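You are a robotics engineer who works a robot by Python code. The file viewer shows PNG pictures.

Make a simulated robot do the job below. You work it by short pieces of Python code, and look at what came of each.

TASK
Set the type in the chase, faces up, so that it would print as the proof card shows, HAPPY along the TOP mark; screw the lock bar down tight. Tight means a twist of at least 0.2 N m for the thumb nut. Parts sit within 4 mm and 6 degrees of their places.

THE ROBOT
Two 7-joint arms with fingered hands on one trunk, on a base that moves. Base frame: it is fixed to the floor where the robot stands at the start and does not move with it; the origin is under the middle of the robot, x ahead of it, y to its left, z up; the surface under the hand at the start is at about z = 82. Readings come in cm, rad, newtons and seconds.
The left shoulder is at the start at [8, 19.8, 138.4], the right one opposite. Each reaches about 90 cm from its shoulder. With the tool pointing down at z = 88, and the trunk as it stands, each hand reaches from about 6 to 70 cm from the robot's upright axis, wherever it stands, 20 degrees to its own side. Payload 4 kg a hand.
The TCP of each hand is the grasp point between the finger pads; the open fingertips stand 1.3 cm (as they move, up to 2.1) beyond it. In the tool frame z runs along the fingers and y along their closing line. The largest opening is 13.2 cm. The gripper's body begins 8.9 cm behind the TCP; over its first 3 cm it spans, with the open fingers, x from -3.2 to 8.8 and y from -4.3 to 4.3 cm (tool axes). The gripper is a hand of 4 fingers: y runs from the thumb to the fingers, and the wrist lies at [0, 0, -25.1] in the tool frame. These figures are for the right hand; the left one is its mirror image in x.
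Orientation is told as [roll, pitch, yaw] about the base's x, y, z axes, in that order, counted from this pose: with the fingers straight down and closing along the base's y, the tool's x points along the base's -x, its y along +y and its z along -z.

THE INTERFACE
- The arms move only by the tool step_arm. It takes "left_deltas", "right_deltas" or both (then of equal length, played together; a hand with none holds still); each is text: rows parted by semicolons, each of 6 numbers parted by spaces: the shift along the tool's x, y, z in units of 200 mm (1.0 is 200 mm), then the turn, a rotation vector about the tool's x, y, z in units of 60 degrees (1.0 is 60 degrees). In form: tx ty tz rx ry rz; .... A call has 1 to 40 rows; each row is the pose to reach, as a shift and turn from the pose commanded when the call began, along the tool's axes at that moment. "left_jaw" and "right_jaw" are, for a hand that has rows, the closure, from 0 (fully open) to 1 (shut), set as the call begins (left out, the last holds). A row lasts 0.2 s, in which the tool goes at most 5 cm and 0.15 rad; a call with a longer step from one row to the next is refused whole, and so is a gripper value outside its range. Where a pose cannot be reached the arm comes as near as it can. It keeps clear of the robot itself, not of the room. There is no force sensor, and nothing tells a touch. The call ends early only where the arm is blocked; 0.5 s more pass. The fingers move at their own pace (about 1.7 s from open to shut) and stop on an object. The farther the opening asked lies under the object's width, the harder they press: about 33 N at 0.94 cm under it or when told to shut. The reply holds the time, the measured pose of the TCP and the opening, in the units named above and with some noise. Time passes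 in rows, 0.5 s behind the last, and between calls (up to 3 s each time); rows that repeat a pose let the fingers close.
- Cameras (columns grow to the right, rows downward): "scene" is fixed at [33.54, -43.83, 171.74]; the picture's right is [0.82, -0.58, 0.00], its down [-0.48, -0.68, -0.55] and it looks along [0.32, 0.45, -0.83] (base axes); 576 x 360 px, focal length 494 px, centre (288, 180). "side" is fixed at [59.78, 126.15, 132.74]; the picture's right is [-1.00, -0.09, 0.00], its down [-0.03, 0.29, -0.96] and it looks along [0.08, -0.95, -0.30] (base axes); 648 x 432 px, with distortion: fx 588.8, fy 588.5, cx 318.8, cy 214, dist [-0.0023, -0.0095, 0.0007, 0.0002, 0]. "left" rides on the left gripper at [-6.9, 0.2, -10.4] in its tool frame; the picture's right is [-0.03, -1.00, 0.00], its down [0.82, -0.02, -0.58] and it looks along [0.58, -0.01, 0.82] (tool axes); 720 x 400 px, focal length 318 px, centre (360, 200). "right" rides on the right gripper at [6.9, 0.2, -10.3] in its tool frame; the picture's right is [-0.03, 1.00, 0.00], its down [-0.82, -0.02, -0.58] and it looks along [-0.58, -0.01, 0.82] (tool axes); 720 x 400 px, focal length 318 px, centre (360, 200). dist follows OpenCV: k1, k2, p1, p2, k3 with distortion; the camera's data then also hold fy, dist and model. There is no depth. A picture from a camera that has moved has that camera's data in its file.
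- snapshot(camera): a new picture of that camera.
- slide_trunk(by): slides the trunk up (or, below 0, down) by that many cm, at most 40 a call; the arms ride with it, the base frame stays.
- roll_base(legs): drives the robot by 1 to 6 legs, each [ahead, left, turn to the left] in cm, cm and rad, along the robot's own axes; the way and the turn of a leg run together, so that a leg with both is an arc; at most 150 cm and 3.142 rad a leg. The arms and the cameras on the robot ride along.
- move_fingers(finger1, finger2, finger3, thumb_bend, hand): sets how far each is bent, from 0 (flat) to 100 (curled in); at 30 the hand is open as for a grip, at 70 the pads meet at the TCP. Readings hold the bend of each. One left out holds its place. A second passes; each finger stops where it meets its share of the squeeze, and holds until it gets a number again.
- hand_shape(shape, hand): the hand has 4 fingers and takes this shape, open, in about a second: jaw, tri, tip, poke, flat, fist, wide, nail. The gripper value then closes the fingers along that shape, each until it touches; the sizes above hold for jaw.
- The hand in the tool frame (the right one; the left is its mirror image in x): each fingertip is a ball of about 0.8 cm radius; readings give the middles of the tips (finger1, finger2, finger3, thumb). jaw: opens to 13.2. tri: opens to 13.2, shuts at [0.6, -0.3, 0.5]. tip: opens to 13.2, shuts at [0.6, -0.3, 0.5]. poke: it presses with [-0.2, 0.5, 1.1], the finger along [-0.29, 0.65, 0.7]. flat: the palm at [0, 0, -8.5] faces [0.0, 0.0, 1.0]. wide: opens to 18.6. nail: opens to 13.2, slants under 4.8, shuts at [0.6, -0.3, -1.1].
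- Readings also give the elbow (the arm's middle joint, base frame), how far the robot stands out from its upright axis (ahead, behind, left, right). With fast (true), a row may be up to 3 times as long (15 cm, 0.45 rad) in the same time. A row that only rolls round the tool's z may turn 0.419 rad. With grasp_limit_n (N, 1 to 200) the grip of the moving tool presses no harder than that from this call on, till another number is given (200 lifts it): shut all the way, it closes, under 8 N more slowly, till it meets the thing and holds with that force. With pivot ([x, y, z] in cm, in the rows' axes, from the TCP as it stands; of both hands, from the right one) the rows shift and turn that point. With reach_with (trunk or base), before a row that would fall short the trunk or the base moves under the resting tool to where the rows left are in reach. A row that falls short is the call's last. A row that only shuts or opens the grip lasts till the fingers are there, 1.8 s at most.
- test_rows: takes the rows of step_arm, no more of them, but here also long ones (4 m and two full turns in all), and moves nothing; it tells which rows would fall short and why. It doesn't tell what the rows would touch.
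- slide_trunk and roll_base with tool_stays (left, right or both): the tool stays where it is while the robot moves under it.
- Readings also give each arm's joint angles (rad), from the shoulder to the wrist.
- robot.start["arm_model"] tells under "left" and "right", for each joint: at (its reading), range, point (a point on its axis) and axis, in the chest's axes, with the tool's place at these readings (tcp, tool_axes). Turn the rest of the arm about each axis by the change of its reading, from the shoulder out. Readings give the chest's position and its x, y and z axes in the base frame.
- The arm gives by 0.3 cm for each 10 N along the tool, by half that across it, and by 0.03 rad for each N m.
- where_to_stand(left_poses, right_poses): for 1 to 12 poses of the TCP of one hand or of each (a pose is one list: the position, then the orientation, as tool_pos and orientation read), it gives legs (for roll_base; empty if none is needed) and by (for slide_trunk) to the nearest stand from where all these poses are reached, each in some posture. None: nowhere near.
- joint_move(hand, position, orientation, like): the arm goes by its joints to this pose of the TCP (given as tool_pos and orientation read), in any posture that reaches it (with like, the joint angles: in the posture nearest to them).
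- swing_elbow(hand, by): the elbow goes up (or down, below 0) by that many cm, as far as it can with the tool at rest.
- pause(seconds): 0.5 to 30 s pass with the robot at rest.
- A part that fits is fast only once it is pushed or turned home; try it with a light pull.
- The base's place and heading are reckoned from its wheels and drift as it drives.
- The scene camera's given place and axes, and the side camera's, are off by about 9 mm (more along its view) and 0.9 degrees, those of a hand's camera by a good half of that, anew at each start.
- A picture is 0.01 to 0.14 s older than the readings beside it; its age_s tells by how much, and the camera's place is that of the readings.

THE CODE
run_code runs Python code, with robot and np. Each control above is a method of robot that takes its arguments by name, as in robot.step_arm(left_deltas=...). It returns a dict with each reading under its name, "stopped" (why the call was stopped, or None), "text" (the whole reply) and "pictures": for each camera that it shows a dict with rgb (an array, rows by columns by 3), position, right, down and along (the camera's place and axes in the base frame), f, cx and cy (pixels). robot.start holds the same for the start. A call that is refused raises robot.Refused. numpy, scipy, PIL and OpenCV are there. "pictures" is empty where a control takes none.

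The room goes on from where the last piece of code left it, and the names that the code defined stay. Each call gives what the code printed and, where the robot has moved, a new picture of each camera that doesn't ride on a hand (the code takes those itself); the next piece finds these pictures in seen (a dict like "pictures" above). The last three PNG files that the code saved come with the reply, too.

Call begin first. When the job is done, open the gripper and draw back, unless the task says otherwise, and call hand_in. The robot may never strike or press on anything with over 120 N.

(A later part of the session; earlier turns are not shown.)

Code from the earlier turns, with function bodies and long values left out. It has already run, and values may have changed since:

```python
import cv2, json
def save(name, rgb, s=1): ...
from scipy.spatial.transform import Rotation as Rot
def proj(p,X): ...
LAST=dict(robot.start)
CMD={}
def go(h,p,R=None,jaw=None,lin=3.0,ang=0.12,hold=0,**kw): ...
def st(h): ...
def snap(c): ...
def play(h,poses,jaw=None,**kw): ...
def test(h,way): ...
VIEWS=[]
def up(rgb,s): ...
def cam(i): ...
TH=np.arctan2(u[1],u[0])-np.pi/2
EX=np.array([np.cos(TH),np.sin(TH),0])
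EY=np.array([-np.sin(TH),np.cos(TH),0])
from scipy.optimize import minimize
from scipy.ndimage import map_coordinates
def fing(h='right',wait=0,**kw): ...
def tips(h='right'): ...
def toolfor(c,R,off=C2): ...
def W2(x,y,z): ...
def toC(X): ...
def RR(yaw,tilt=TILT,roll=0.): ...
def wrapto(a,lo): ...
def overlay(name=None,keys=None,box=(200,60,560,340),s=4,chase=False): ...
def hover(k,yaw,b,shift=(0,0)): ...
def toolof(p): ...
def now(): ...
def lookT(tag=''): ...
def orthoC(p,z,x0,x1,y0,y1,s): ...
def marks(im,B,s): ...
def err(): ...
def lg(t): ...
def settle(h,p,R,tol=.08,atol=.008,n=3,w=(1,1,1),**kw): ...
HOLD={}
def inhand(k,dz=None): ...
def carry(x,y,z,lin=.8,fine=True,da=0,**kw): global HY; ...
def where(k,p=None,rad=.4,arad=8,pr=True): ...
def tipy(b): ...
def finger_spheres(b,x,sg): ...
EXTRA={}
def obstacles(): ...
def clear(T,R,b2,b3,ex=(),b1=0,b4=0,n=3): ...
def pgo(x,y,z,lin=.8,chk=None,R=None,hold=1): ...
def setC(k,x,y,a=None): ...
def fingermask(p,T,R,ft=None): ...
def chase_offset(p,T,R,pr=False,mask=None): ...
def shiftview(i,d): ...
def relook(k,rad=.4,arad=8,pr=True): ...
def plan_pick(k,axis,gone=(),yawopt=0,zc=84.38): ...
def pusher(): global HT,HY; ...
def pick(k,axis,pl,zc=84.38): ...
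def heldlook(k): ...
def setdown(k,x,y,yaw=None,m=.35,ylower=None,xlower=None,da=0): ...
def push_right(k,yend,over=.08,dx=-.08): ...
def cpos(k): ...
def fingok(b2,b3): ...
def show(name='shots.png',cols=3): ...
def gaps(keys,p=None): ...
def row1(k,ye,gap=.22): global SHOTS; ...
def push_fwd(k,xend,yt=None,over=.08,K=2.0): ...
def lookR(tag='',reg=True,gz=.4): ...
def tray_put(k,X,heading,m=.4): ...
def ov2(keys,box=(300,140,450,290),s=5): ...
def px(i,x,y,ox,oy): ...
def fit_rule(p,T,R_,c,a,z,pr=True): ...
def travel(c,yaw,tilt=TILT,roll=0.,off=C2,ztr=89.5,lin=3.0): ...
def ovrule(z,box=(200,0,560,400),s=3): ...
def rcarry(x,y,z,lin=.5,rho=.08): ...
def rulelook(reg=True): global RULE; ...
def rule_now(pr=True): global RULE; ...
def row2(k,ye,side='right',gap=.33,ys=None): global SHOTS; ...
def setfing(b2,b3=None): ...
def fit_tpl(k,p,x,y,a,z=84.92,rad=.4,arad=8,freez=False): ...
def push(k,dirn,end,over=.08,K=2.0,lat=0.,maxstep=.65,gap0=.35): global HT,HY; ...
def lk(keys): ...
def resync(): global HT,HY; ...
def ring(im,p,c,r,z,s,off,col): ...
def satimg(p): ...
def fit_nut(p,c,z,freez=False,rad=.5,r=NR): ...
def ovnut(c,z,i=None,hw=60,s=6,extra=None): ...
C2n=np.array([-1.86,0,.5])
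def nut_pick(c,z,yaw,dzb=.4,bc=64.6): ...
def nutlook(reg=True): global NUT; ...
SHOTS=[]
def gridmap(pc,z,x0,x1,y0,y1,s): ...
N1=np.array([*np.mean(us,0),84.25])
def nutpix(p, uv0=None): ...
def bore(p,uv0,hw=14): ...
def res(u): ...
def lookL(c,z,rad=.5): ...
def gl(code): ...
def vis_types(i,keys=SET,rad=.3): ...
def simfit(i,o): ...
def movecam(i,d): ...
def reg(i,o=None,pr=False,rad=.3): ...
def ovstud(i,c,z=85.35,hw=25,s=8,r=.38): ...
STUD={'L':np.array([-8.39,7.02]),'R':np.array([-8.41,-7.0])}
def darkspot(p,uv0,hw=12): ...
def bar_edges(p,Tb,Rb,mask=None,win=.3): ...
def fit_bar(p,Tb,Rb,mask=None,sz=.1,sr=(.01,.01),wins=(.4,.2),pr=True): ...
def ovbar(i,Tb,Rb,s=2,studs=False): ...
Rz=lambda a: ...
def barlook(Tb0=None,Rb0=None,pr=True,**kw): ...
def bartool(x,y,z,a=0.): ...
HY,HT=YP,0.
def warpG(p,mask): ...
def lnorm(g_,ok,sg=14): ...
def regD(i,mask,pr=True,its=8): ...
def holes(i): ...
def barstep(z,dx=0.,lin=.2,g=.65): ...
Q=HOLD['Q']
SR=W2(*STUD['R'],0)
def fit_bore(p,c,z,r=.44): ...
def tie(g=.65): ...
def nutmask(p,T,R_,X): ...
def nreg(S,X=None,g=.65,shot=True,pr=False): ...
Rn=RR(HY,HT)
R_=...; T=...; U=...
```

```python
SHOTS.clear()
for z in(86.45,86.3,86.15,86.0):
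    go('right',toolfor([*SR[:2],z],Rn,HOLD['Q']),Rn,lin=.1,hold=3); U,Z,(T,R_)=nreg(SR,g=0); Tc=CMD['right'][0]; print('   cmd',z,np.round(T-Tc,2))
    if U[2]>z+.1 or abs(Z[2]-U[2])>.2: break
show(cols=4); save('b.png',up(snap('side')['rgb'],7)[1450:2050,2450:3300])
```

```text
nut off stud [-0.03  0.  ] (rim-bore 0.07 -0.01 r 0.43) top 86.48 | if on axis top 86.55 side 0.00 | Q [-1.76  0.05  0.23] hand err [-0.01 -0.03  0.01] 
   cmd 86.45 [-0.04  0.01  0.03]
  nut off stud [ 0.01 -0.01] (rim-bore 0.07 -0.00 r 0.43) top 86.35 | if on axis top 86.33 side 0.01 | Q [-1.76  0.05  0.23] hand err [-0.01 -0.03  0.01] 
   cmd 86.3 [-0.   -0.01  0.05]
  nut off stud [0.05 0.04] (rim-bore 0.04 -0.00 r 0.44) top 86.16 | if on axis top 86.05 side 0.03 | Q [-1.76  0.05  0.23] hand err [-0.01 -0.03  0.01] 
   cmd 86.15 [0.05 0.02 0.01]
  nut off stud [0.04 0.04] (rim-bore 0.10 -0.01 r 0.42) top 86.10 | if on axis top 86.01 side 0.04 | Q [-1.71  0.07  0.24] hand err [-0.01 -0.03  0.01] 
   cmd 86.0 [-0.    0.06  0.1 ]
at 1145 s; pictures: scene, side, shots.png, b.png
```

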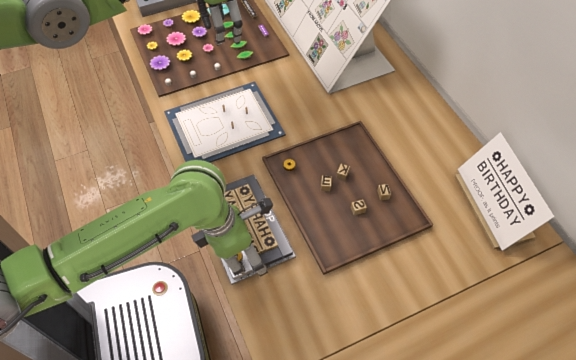

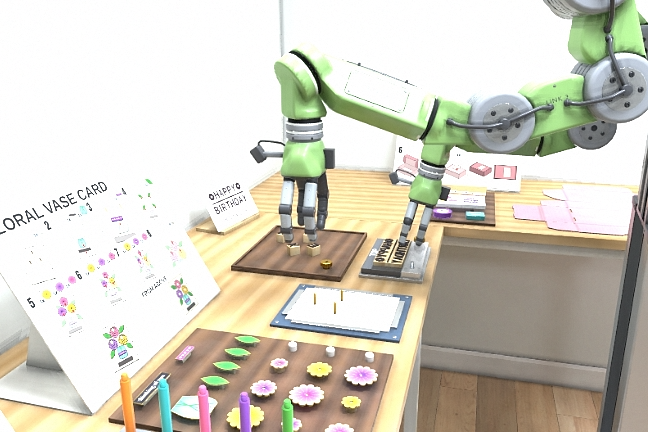

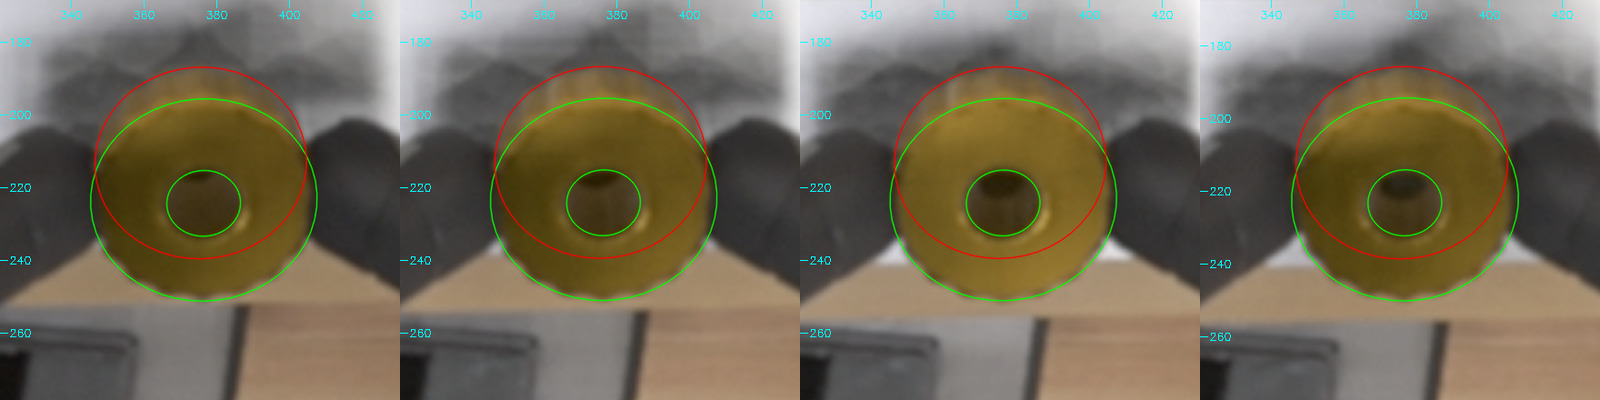

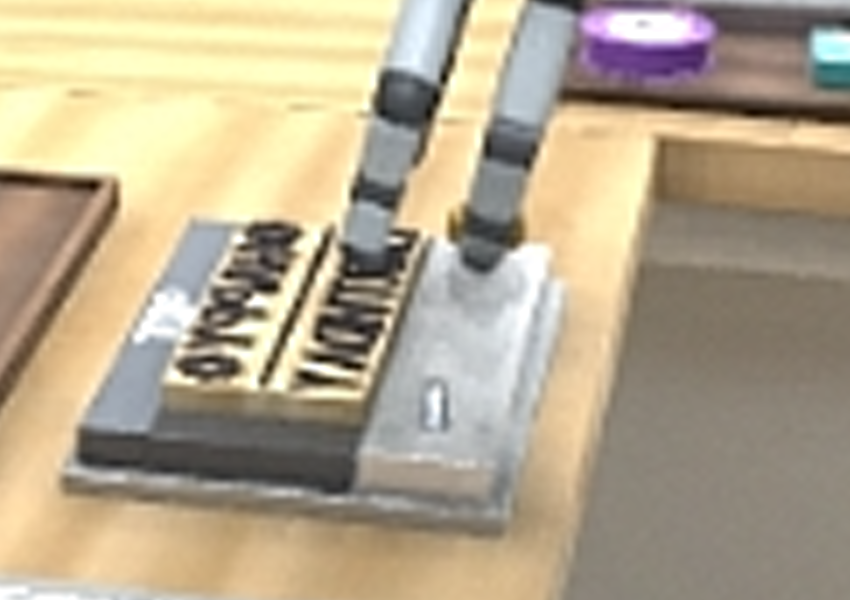

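```python
EXTRA['rule']=EXTRA['rule']
def clr(S,top,yaw,b,tilt=.22,dzb=.27,bi=45):
    R_=RR(yaw,tilt); return clear(toolfor([*S[:2],top-dzb],R_,C2n),R_,b,b,ex=['studL','studR'],b1=bi,b4=bi,n=1)[0]
for top in(86.1,85.85,85.6):
    for y0 in(TH,):
        print(top,[(d_,clr(SR,top,y0+np.radians(d_),60.5)[0],clr(SR,top,y0+np.radians(d_),64)[0]) for d_ in(-90,-50,-40,-30,0,30,40,50)])
print([(d_,clr(SR,86.1,HY+np.radians(d_),64)) for d_ in(-50,-40,-30,0)])
def turn(S,y1,z1,off,tilt=None,step=.1,hold=2):
    global HY
    T_,R_=CMD['right']; tilt=HT if tilt is None else tilt; n=max(1,int(np.ceil(abs(y1-HY)/step))); z0=(T_+R_@off)[2]
    poses=[(toolfor([*S[:2],z0+(z1-z0)*k/n],RR(HY+(y1-HY)*k/n,tilt),off),RR(HY+(y1-HY)*k/n,tilt)) for k in range(1,n+1)]
    play('right',poses+[poses[-1]]*hold); HY=y1
SHOTS.clear()
turn(SR,HY-.65,85.98,HOLD['Q'],step=.08); U,Z,(T,R_)=nreg(SR,g=0); print(np.round(T-CMD['right'][0],2),np.round(Rot.from_matrix(R_@CMD['right'][1].T).as_rotvec(),4))
show(cols=4); save('a.png',VIEWS[-1]['rgb'],2)
```

```text
86.1 [(-90, -0.23, 0.14), (-50, 0.13, 0.38), (-40, 0.28, 0.53), (-30, 0.52, 0.74), (0, 0.75, 0.75), (30, 0.75, 0.75), (40, 0.75, 0.75), (50, 0.51, 0.5)]
85.85 [(-90, -0.32, -0.08), (-50, -0.09, 0.21), (-40, 0.1, 0.37), (-30, 0.37, 0.5), (0, 0.5, 0.5), (30, 0.5, 0.5), (40, 0.5, 0.5), (50, 0.36, 0.35)]
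85.6 [(-90, -0.44, -0.28), (-50, -0.29, 0.02), (-40, -0.06, 0.21), (-30, 0.22, 0.25), (0, 0.25, 0.25), (30, 0.25, 0.25), (40, 0.25, 0.25), (50, 0.25, 0.24)]
[(-50, (0.35, 'B')), (-40, (0.46, 'I')), (-30, (0.61, 'rule')), (0, (0.58, 'T'))]
  nut off stud [-0.01  0.08] (rim-bore 0.02 -0.03 r 0.47) top 86.01 | if on axis top 86.11 side 0.06 | Q [-1.82 -0.    0.22] hand err [-0.01 -0.03  0.01] 
[-0.    0.01  0.03] [ 0.0009 -0.001  -0.0008]
at 1148 s; pictures: scene, side, shots.png, a.png
```

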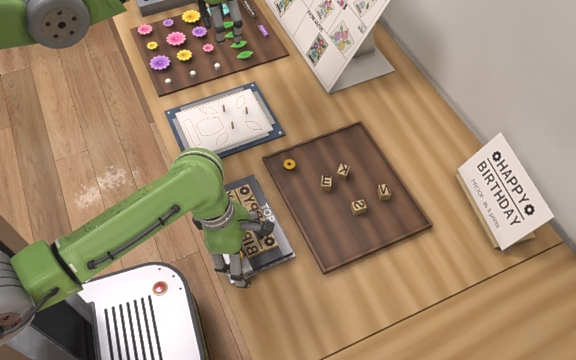

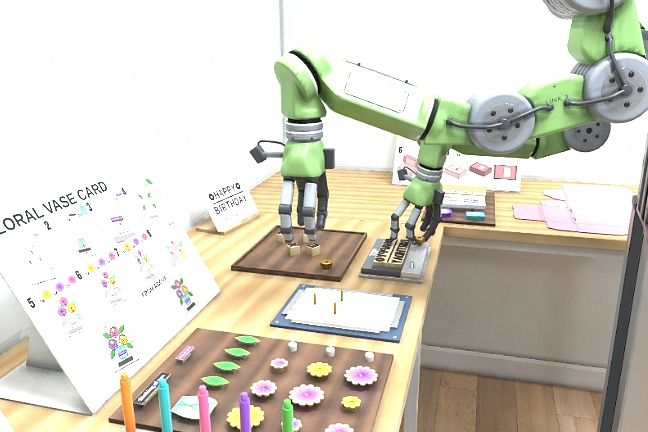

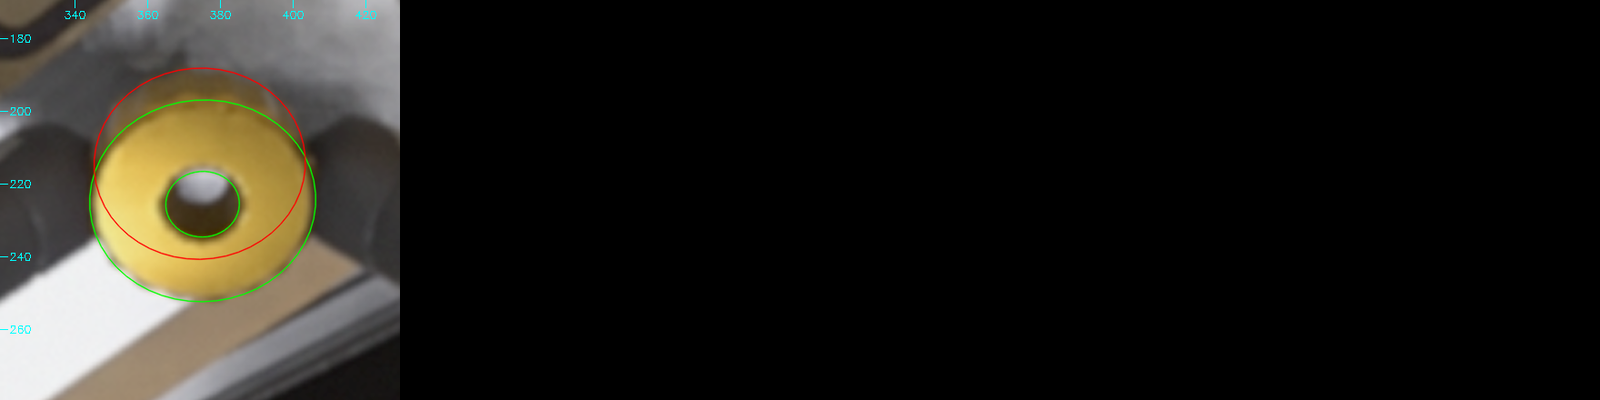

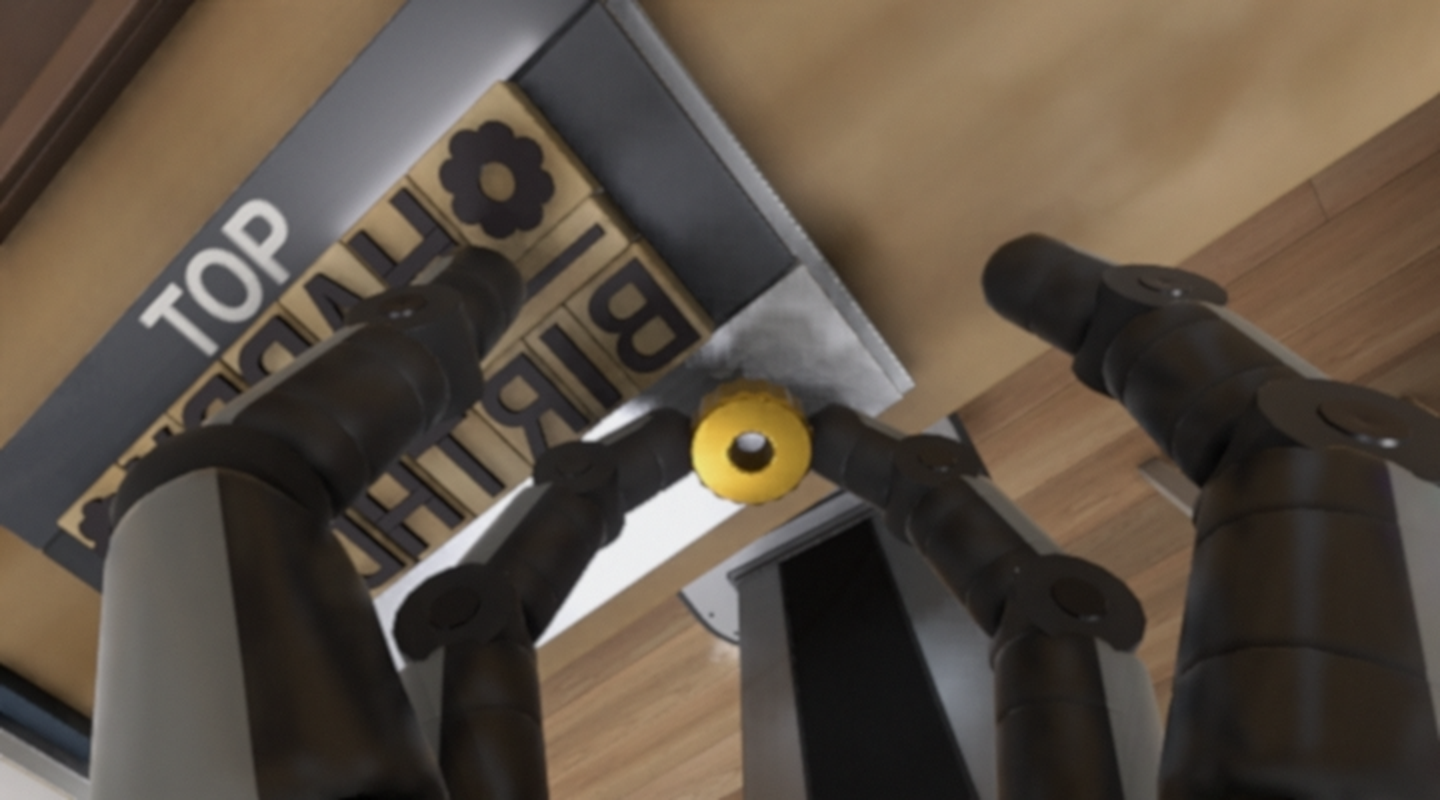

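```python
SHOTS.clear(); fing(finger2=60,finger3=60,wait=.5); print(tips()[1:3])
U,Z,_=nreg(SR,X=np.array([*SR[:2],86.05]),g=.5)
go('right',CMD['right'][0]+[0,0,1.9],CMD['right'][1],lin=.5,hold=1)
for y in(1.4,TH+.7,TH):
    turn(SR,y,87.7,C2n,step=.13); U,Z,_=nreg(SR,X=np.array([*SR[:2],86.05]),g=.5)
show(cols=4); save('a.png',VIEWS[-1]['rgb'],2); save('b.png',up(snap('side')['rgb'],7)[1450:2050,2450:3300]); st('right')
```

```text
[[-1.74  2.53  0.63]
 [-1.85 -2.39  0.54]]
  nut off stud [0.01 0.07] (rim-bore 0.01 -0.02 r 0.46) top 86.05 | if on axis top 86.10 side 0.06 | Q [-1.75 -0.04  0.12] hand err [-0.04 -0.01 -0.04] 
  nut off stud [0.03 0.07] (rim-bore -0.00 -0.06 r 0.46) top 86.05 | if on axis top 86.20 side 0.03 | Q [-2.33 -0.02  2.15] hand err [ 0.01 -0.03  0.07] 
  nut off stud [0.11 0.09] (rim-bore 0.06 -0.01 r 0.45) top 86.05 | if on axis top 86.37 side 0.01 | Q [-2.39 -0.05  2.01] hand err [-0.07  0.01 -0.06] 
  nut off stud [0.15 0.06] (rim-bore 0.08 -0.02 r 0.43) top 86.05 | if on axis top 86.40 side 0.05 | Q [-2.34  0.05  2.12] hand err [0.03 0.03 0.03] 
right pos [46.79, -6.99, 88.65] ori [-0.003, 0.216, -0.185] w 8.33 cmd [46.93 -7.05 88.61] [-0.002  0.219 -0.182] q [-0.232, -0.414, 0.792, 1.384, 2.1, 2.604, 0.635] elbow [21.25, -6.06, 111.07] t 1156.6
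at 1157 s; pictures: scene, side, shots.png, a.png, b.png
```

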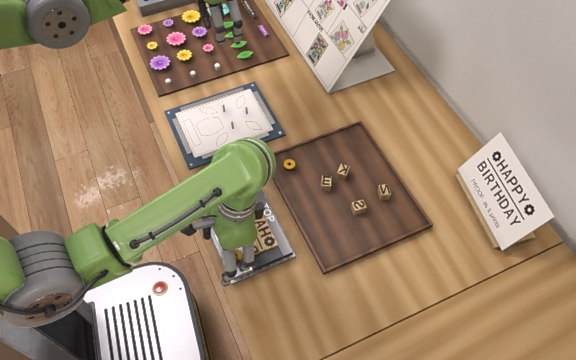

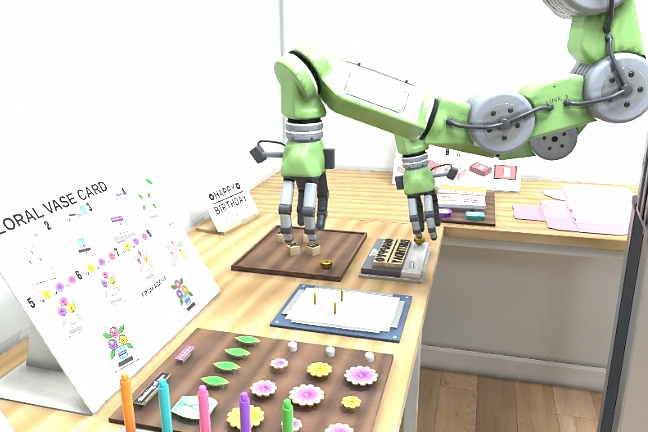

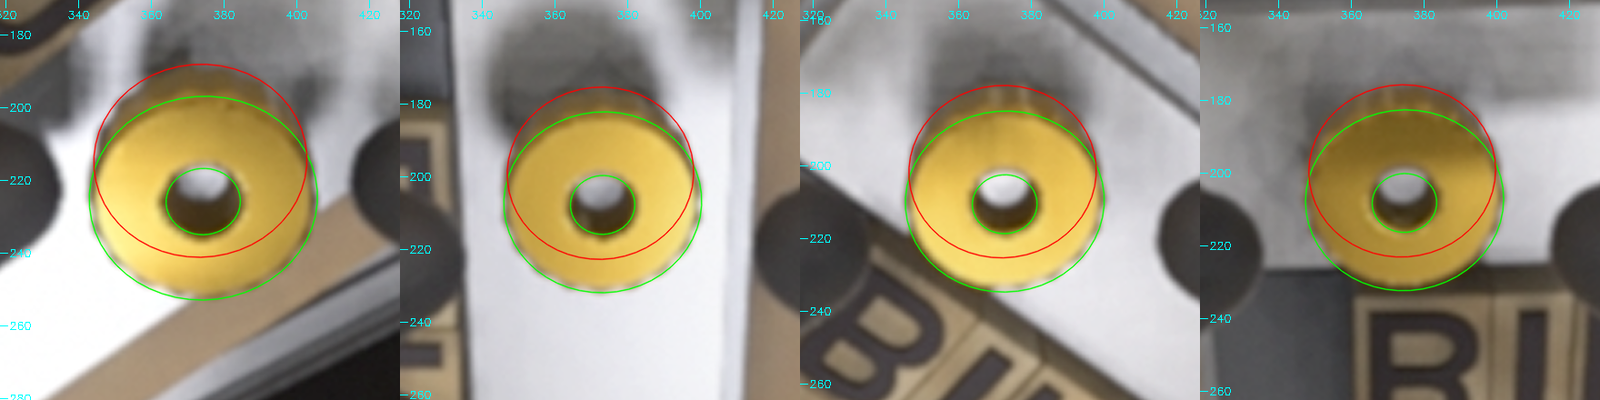

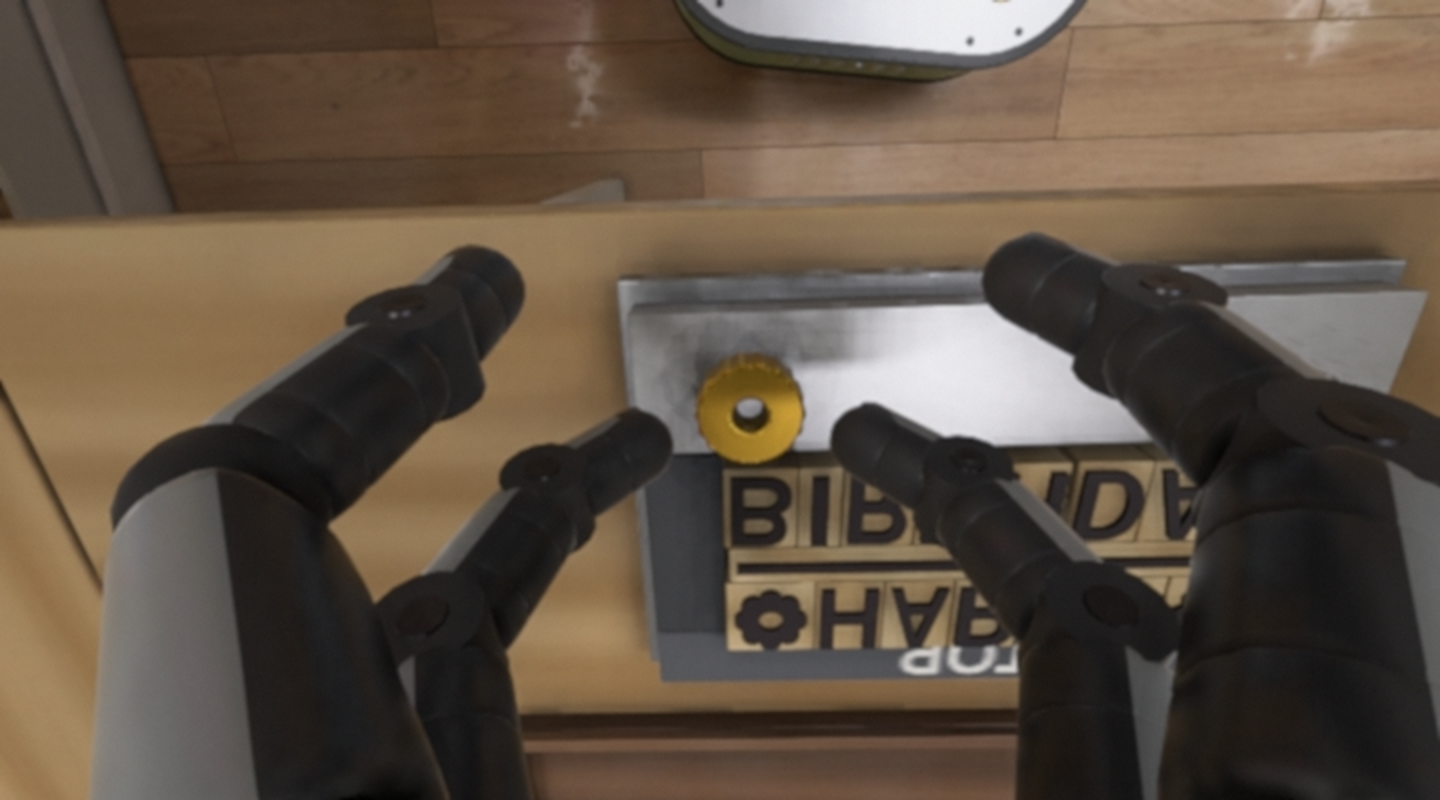

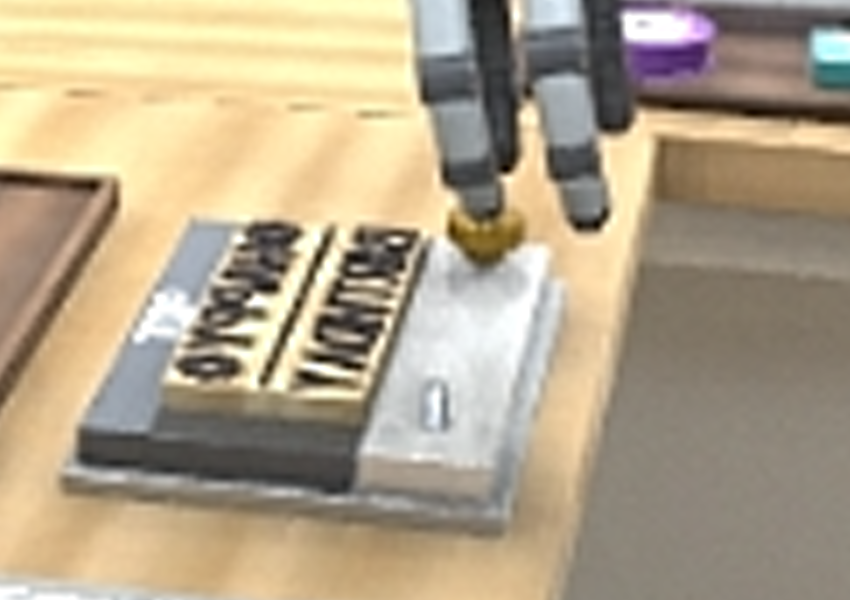

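```python
def knurl(p,U,ns=range(12,30),r=1.27,half=1.25):
    v=U-p['position']; a0=np.arctan2(v[1],v[0]); t=a0+np.linspace(-half,half,150); N=np.stack([np.cos(t),np.sin(t),0*t],1)
    g_=0
    for rr in(r-.04,r,r+.04):
        uv=proj(p,U-[0,0,.06]+rr*N); g_=g_+map_coordinates(satimg(p),[uv[:,1],uv[:,0]],order=1)
    from scipy.ndimage import gaussian_filter1d
    g_=g_-gaussian_filter1d(g_,12,mode='nearest'); w=np.hanning(150)**.5
    return {n:(g_*w*np.exp(1j*n*t)).sum()/np.sqrt((g_**2*w).sum()*w.sum()/2) for n in ns}
for i in range(len(VIEWS)-4,len(VIEWS)):
    p=cam(i); u,s=fit_nut(p,SR,86.2,rad=.24); K_=knurl(p,np.array([*u,86.2])); n=max(K_,key=lambda n:abs(K_[n]))
    print(i,n,{m:(round(abs(K_[m]),2),round(np.degrees(np.angle(K_[m]))/m,1)) for m in(16,18,20,22,24)})
```

```text
507 18 {16: (np.float64(0.36), np.float64(1.4)), 18: (np.float64(0.52), np.float64(-2.2)), 20: (np.float64(0.23), np.float64(-6.7)), 22: (np.float64(0.15), np.float64(1.0)), 24: (np.float64(0.14), np.float64(-3.3))}
508 19 {16: (np.float64(0.33), np.float64(10.6)), 18: (np.float64(0.94), np.float64(-1.4)), 20: (np.float64(0.71), np.float64(6.7)), 22: (np.float64(0.11), np.float64(-4.3)), 24: (np.float64(0.06), np.float64(-3.5))}
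509 12 {16: (np.float64(0.42), np.float64(-6.5)), 18: (np.float64(0.26), np.float64(-1.1)), 20: (np.float64(0.05), np.float64(3.6)), 22: (np.float64(0.08), np.float64(1.0)), 24: (np.float64(0.11), np.float64(3.8))}
510 12 {16: (np.float64(0.04), np.float64(7.9)), 18: (np.float64(0.09), np.float64(8.3)), 20: (np.float64(0.11), np.float64(5.1)), 22: (np.float64(0.04), np.float64(-0.1)), 24: (np.float64(0.06), np.float64(-5.8))}
at 1157 s; pictures: none, as the robot has not moved
```

```python
LOG=[]
def nmeas(S,top,g=.5,shot=False,tag=''):
    p,(T,R_)=lookT('nut'); i=len(VIEWS)-1; X=np.array([*S[:2],top]); regD(i,nutmask(p,T,R_,X),pr=False); p=cam(i); T,R_=VIEWS[i]['tool']
    u,s=fit_nut(p,X,top,rad=.24); U=np.array([*u,top]); D=U-p['position']; k=((S[:2]-p['position'][:2])@D[:2])/(D[:2]@D[:2]); Z=p['position']+k*D
    K_=knurl(p,U,[18])[18]; Tc,Rc=CMD['right']; dy=Rot.from_matrix(R_@Rc.T).as_rotvec()[2]
    if g: tie(g)
    if shot: SHOTS.append(ovnut(u,top,i,hw=55,s=4))
    LOG.append(dict(i=i,tag=tag,top=Z[2],ph=np.degrees(np.angle(K_))/18,amp=abs(K_),yaw=HY))
    print('  %s yaw %.0f top %.2f off'%(tag,np.degrees(HY-TH),Z[2]),np.round(toC(U)[:2]-toC(S)[:2],2),'knurl %.1f (%.2f)'%(LOG[-1]['ph'],abs(K_)),'hand',np.round([(T-Tc)@EX,(T-Tc)@EY,(T-Tc)[2]],2),'dyaw %.4f'%dy,'f',tips()[1:3,:2].tolist())
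    return Z[2]
def stroke(S,top,ya,yb,bc=66,bo=60.3,push=.06,dzb=.28,shot=False):
    turn(S,TH+np.radians(ya),top-dzb,C2n,step=.135,hold=1)
    z0=nmeas(S,top,shot=shot,tag='start')
    fing(finger2=bc,finger3=bc)
    turn(S,TH+np.radians(yb),top-dzb-push,C2n,step=.12,hold=1)
    if shot: nmeas(S,top,g=0,shot=True,tag='turned')
    fing(finger2=bo,finger3=bo)
    z1=nmeas(S,top,g=0,shot=shot,tag='open')
    return z0,z1
SHOTS.clear(); SRn=W2(*(STUD['R']+[.03,.02]),0); TOP=86.18
go('right',toolfor([*SRn[:2],TOP-.28],RR(HY,HT),C2n),RR(HY,HT),lin=.5,hold=1)
for k in range(4): stroke(SRn,TOP,42,-33,shot=k in(0,3))
show(cols=3)
```

```text
start yaw 42 top 86.26 off [0.06 0.  ] knurl 0.3 (0.57) hand [ 0.02 -0.05  0.05] dyaw 0.0039 f [[-1.74, 2.53], [-1.85, -2.39]]
  turned yaw -33 top 86.17 off [0.04 0.07] knurl 1.0 (0.75) hand [0.02 0.04 0.12] dyaw -0.0039 f [[-1.81, 1.76], [-1.77, -1.81]]
  open yaw -33 top 86.17 off [0.02 0.04] knurl 2.2 (0.80) hand [-0.    0.06  0.02] dyaw -0.0004 f [[-1.83, 2.51], [-1.85, -2.6]]
  start yaw 42 top 86.23 off [ 0.05 -0.01] knurl 2.3 (0.54) hand [-0.07 -0.01 -0.03] dyaw -0.0002 f [[-1.84, 2.42], [-1.8, -2.35]]
  open yaw -33 top 86.16 off [0.01 0.04] knurl -3.5 (0.73) hand [ 0.05  0.01 -0.02] dyaw 0.0034 f [[-1.8, 2.45], [-1.73, -2.58]]
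  start yaw 42 top 86.20 off [ 0.04 -0.02] knurl -1.6 (0.56) hand [0.08 0.03 0.  ] dyaw 0.0047 f [[-1.8, 2.45], [-1.73, -2.58]]
  open yaw -33 top 86.12 off [-0.    0.05] knurl 2.5 (0.84) hand [-0.   -0.06  0.04] dyaw 0.0023 f [[-1.83, 2.53], [-1.89, -2.46]]
  start yaw 42 top 86.18 off [ 0.03 -0.03] knurl 3.3 (0.49) hand [-0.05  0.04 -0.01] dyaw 0.0024 f [[-1.83, 2.53], [-1.8, -2.52]]
  turned yaw -33 top 86.08 off [-0.01  0.1 ] knurl 1.0 (0.79) hand [-0.   -0.02  0.08] dyaw -0.0029 f [[-1.8, 1.81], [-1.77, -1.71]]
  open yaw -33 top 86.09 off [-0.02  0.06] knurl 2.4 (0.73) hand [-0.04 -0.04  0.03] dyaw -0.0013 f [[-1.81, 2.42], [-1.83, -2.49]]
at 1186 s; pictures: scene, side, shots.png
```

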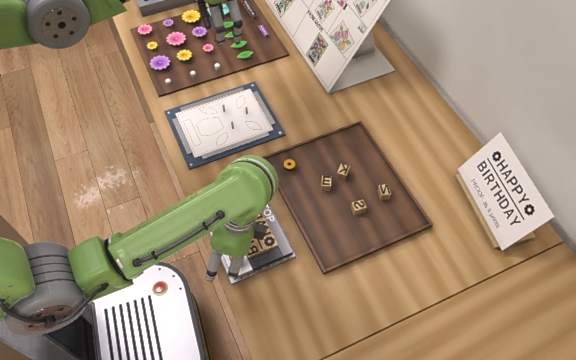

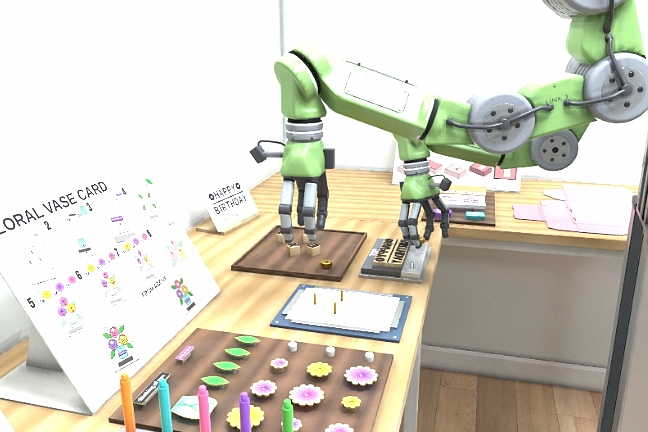

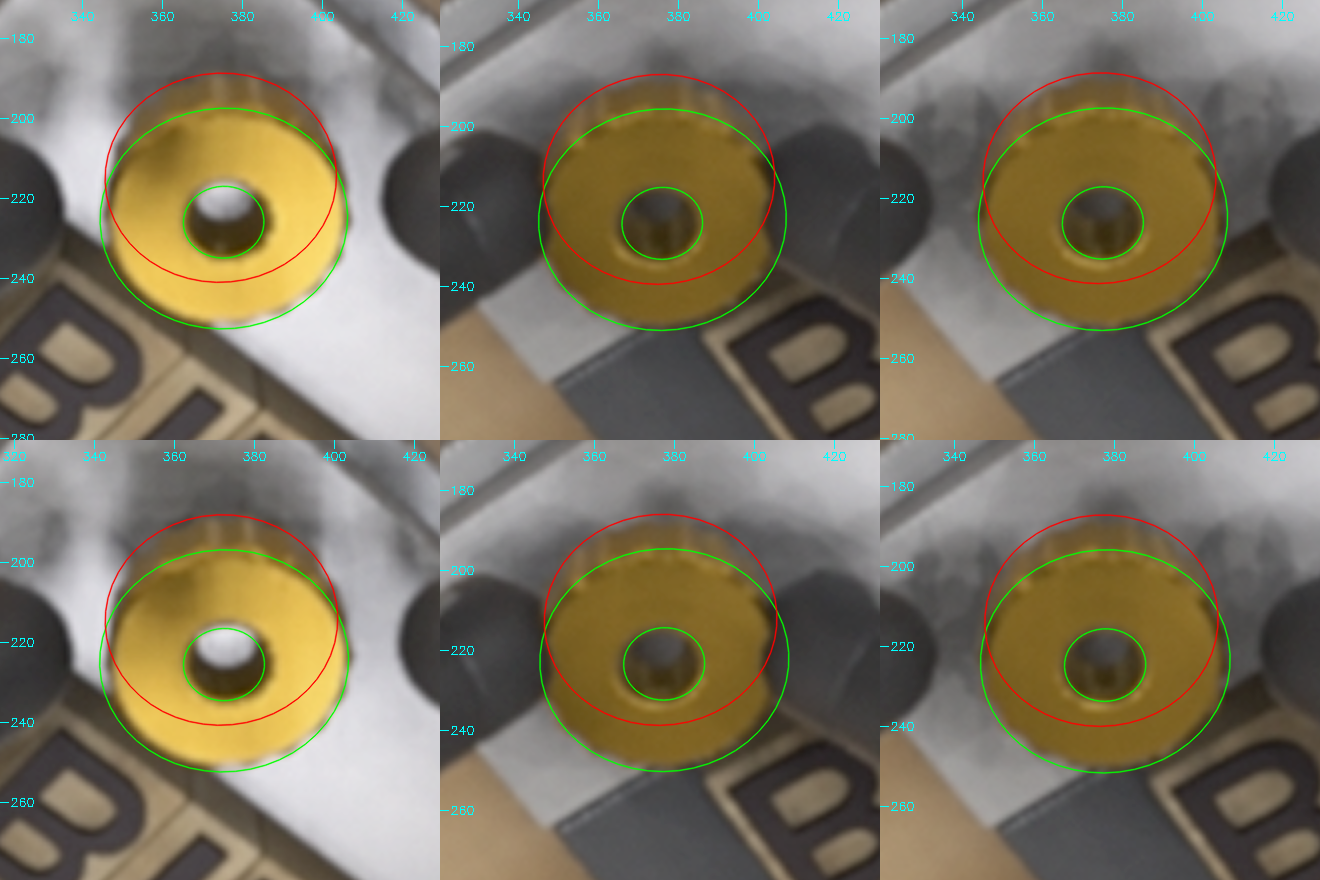

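```python
SHOTS.clear(); TOP=86.09
for k in range(12):
    yb=-33 if TOP>85.85 else -30
    z0,z1=stroke(SRn,TOP,42,yb,push=.03,shot=k==11)
    TOP=.6*(TOP-.026)+.4*((z0-.04-.026)+(z1+.01))/2; print('TOP %.3f'%TOP)
show(cols=3); save('a.png',VIEWS[-1]['rgb'],2)
```

```text
start yaw 42 top 86.16 off [ 0.06 -0.01] knurl 2.9 (0.45) hand [ 0.01 -0.06  0.02] dyaw -0.0044 f [[-1.81, 2.42], [-1.83, -2.49]]
  open yaw -33 top 86.08 off [0.02 0.05] knurl -7.7 (0.77) hand [-0.06 -0.04  0.04] dyaw 0.0021 f [[-1.81, 2.52], [-1.73, -2.47]]
TOP 86.076
  start yaw 42 top 86.13 off [ 0.05 -0.01] knurl -3.9 (0.59) hand [ 0.06 -0.04 -0.02] dyaw 0.0008 f [[-1.81, 2.52], [-1.73, -2.47]]
  open yaw -33 top 86.05 off [0.01 0.05] knurl -0.9 (0.79) hand [-0.04  0.02  0.08] dyaw -0.0024 f [[-1.79, 2.66], [-1.82, -2.55]]
TOP 86.055
  start yaw 42 top 86.09 off [ 0.05 -0.02] knurl 0.3 (0.49) hand [-0.03 -0.05  0.04] dyaw -0.0023 f [[-1.81, 2.51], [-1.82, -2.55]]
  open yaw -33 top 86.03 off [0.01 0.04] knurl 7.3 (0.73) hand [0.01 0.03 0.  ] dyaw 0.0060 f [[-1.76, 2.46], [-1.83, -2.44]]
TOP 86.031
  start yaw 42 top 86.09 off [ 0.05 -0.  ] knurl 7.9 (0.28) hand [ 0.01  0.05 -0.07] dyaw 0.0005 f [[-1.73, 2.33], [-1.67, -2.52]]
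  open yaw -33 top 86.01 off [0.01 0.05] knurl -5.8 (0.79) hand [-0.03 -0.03  0.06] dyaw 0.0004 f [[-1.8, 2.58], [-1.83, -2.48]]
TOP 86.012
  start yaw 42 top 86.05 off [ 0.04 -0.01] knurl -4.2 (0.62) hand [-0.06 -0.03 -0.02] dyaw 0.0022 f [[-1.79, 2.56], [-1.83, -2.48]]
  open yaw -33 top 85.96 off [-0.    0.05] knurl -2.7 (0.86) hand [0.07 0.06 0.09] dyaw -0.0006 f [[-1.83, 2.52], [-1.82, -2.56]]
TOP 85.982
  start yaw 42 top 86.02 off [ 0.05 -0.02] knurl -1.3 (0.45) hand [-0.    0.02  0.05] dyaw 0.0023 f [[-1.8, 2.37], [-1.81, -2.51]]
  open yaw -33 top 85.95 off [0.01 0.06] knurl -7.9 (0.73) hand [-0.04  0.    0.01] dyaw -0.0042 f [[-1.76, 2.39], [-1.78, -2.53]]
TOP 85.956
  start yaw 42 top 86.00 off [ 0.04 -0.01] knurl -7.1 (0.60) hand [-0.01  0.01 -0.  ] dyaw -0.0023 f [[-1.77, 2.39], [-1.78, -2.53]]
  open yaw -33 top 85.93 off [0.02 0.05] knurl -3.0 (0.84) hand [-0.01 -0.02  0.07] dyaw -0.0010 f [[-1.81, 2.54], [-1.86, -2.67]]
TOP 85.933
  start yaw 42 top 85.97 off [ 0.03 -0.01] knurl -2.4 (0.52) hand [-0.03  0.01 -0.05] dyaw -0.0037 f [[-1.81, 2.54], [-1.77, -2.47]]
  open yaw -33 top 85.89 off [0.   0.05] knurl -0.6 (0.82) hand [0.04 0.01 0.05] dyaw 0.0003 f [[-1.76, 2.43], [-1.77, -2.54]]
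TOP 85.905
  start yaw 42 top 85.93 off [ 0.02 -0.  ] knurl -0.7 (0.51) hand [-0.03 -0.    0.02] dyaw 0.0014 f [[-1.83, 2.39], [-1.81, -2.43]]
  open yaw -33 top 85.86 off [0.   0.06] knurl 8.8 (0.65) hand [0.   0.11 0.03] dyaw 0.0019 f [[-1.81, 2.33], [-1.85, -2.49]]
TOP 85.874
  start yaw 42 top 85.92 off [ 0.03 -0.  ] knurl -10.0 (0.66) hand [-0.03 -0.04  0.04] dyaw 0.0018 f [[-1.82, 2.41], [-1.85, -2.49]]
  open yaw -33 top 85.87 off [0.02 0.04] knurl -4.4 (0.65) hand [ 0.06 -0.02  0.02] dyaw 0.0013 f [[-1.76, 2.39], [-1.84, -2.39]]
TOP 85.857
  start yaw 42 top 85.85 off [ 0.03 -0.03] knurl -5.0 (0.66) hand [ 0.04  0.02 -0.04] dyaw 0.0015 f [[-1.76, 2.39], [-1.84, -2.39]]
  open yaw -33 top 85.82 off [0.   0.04] knurl 1.6 (0.84) hand [ 0.06 -0.03 -0.01] dyaw 0.0004 f [[-1.77, 2.33], [-1.78, -2.45]]
TOP 85.822
  start yaw 42 top 85.84 off [ 0.05 -0.04] knurl 2.4 (0.39) hand [ 0.04 -0.04 -0.08] dyaw 0.0004 f [[-1.78, 2.4], [-1.78, -2.45]]
  turned yaw -30 top 85.84 off [0.05 0.08] knurl -9.6 (0.56) hand [0.03 0.02 0.06] dyaw -0.0001 f [[-1.8, 1.74], [-1.72, -1.8]]
  open yaw -30 top 85.83 off [0.02 0.03] knurl -6.9 (0.53) hand [0.03 0.03 0.08] dyaw 0.0007 f [[-1.88, 2.6], [-1.81, -2.47]]
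TOP 85.801
at 1271 s; pictures: scene, side, shots.png, a.png
```

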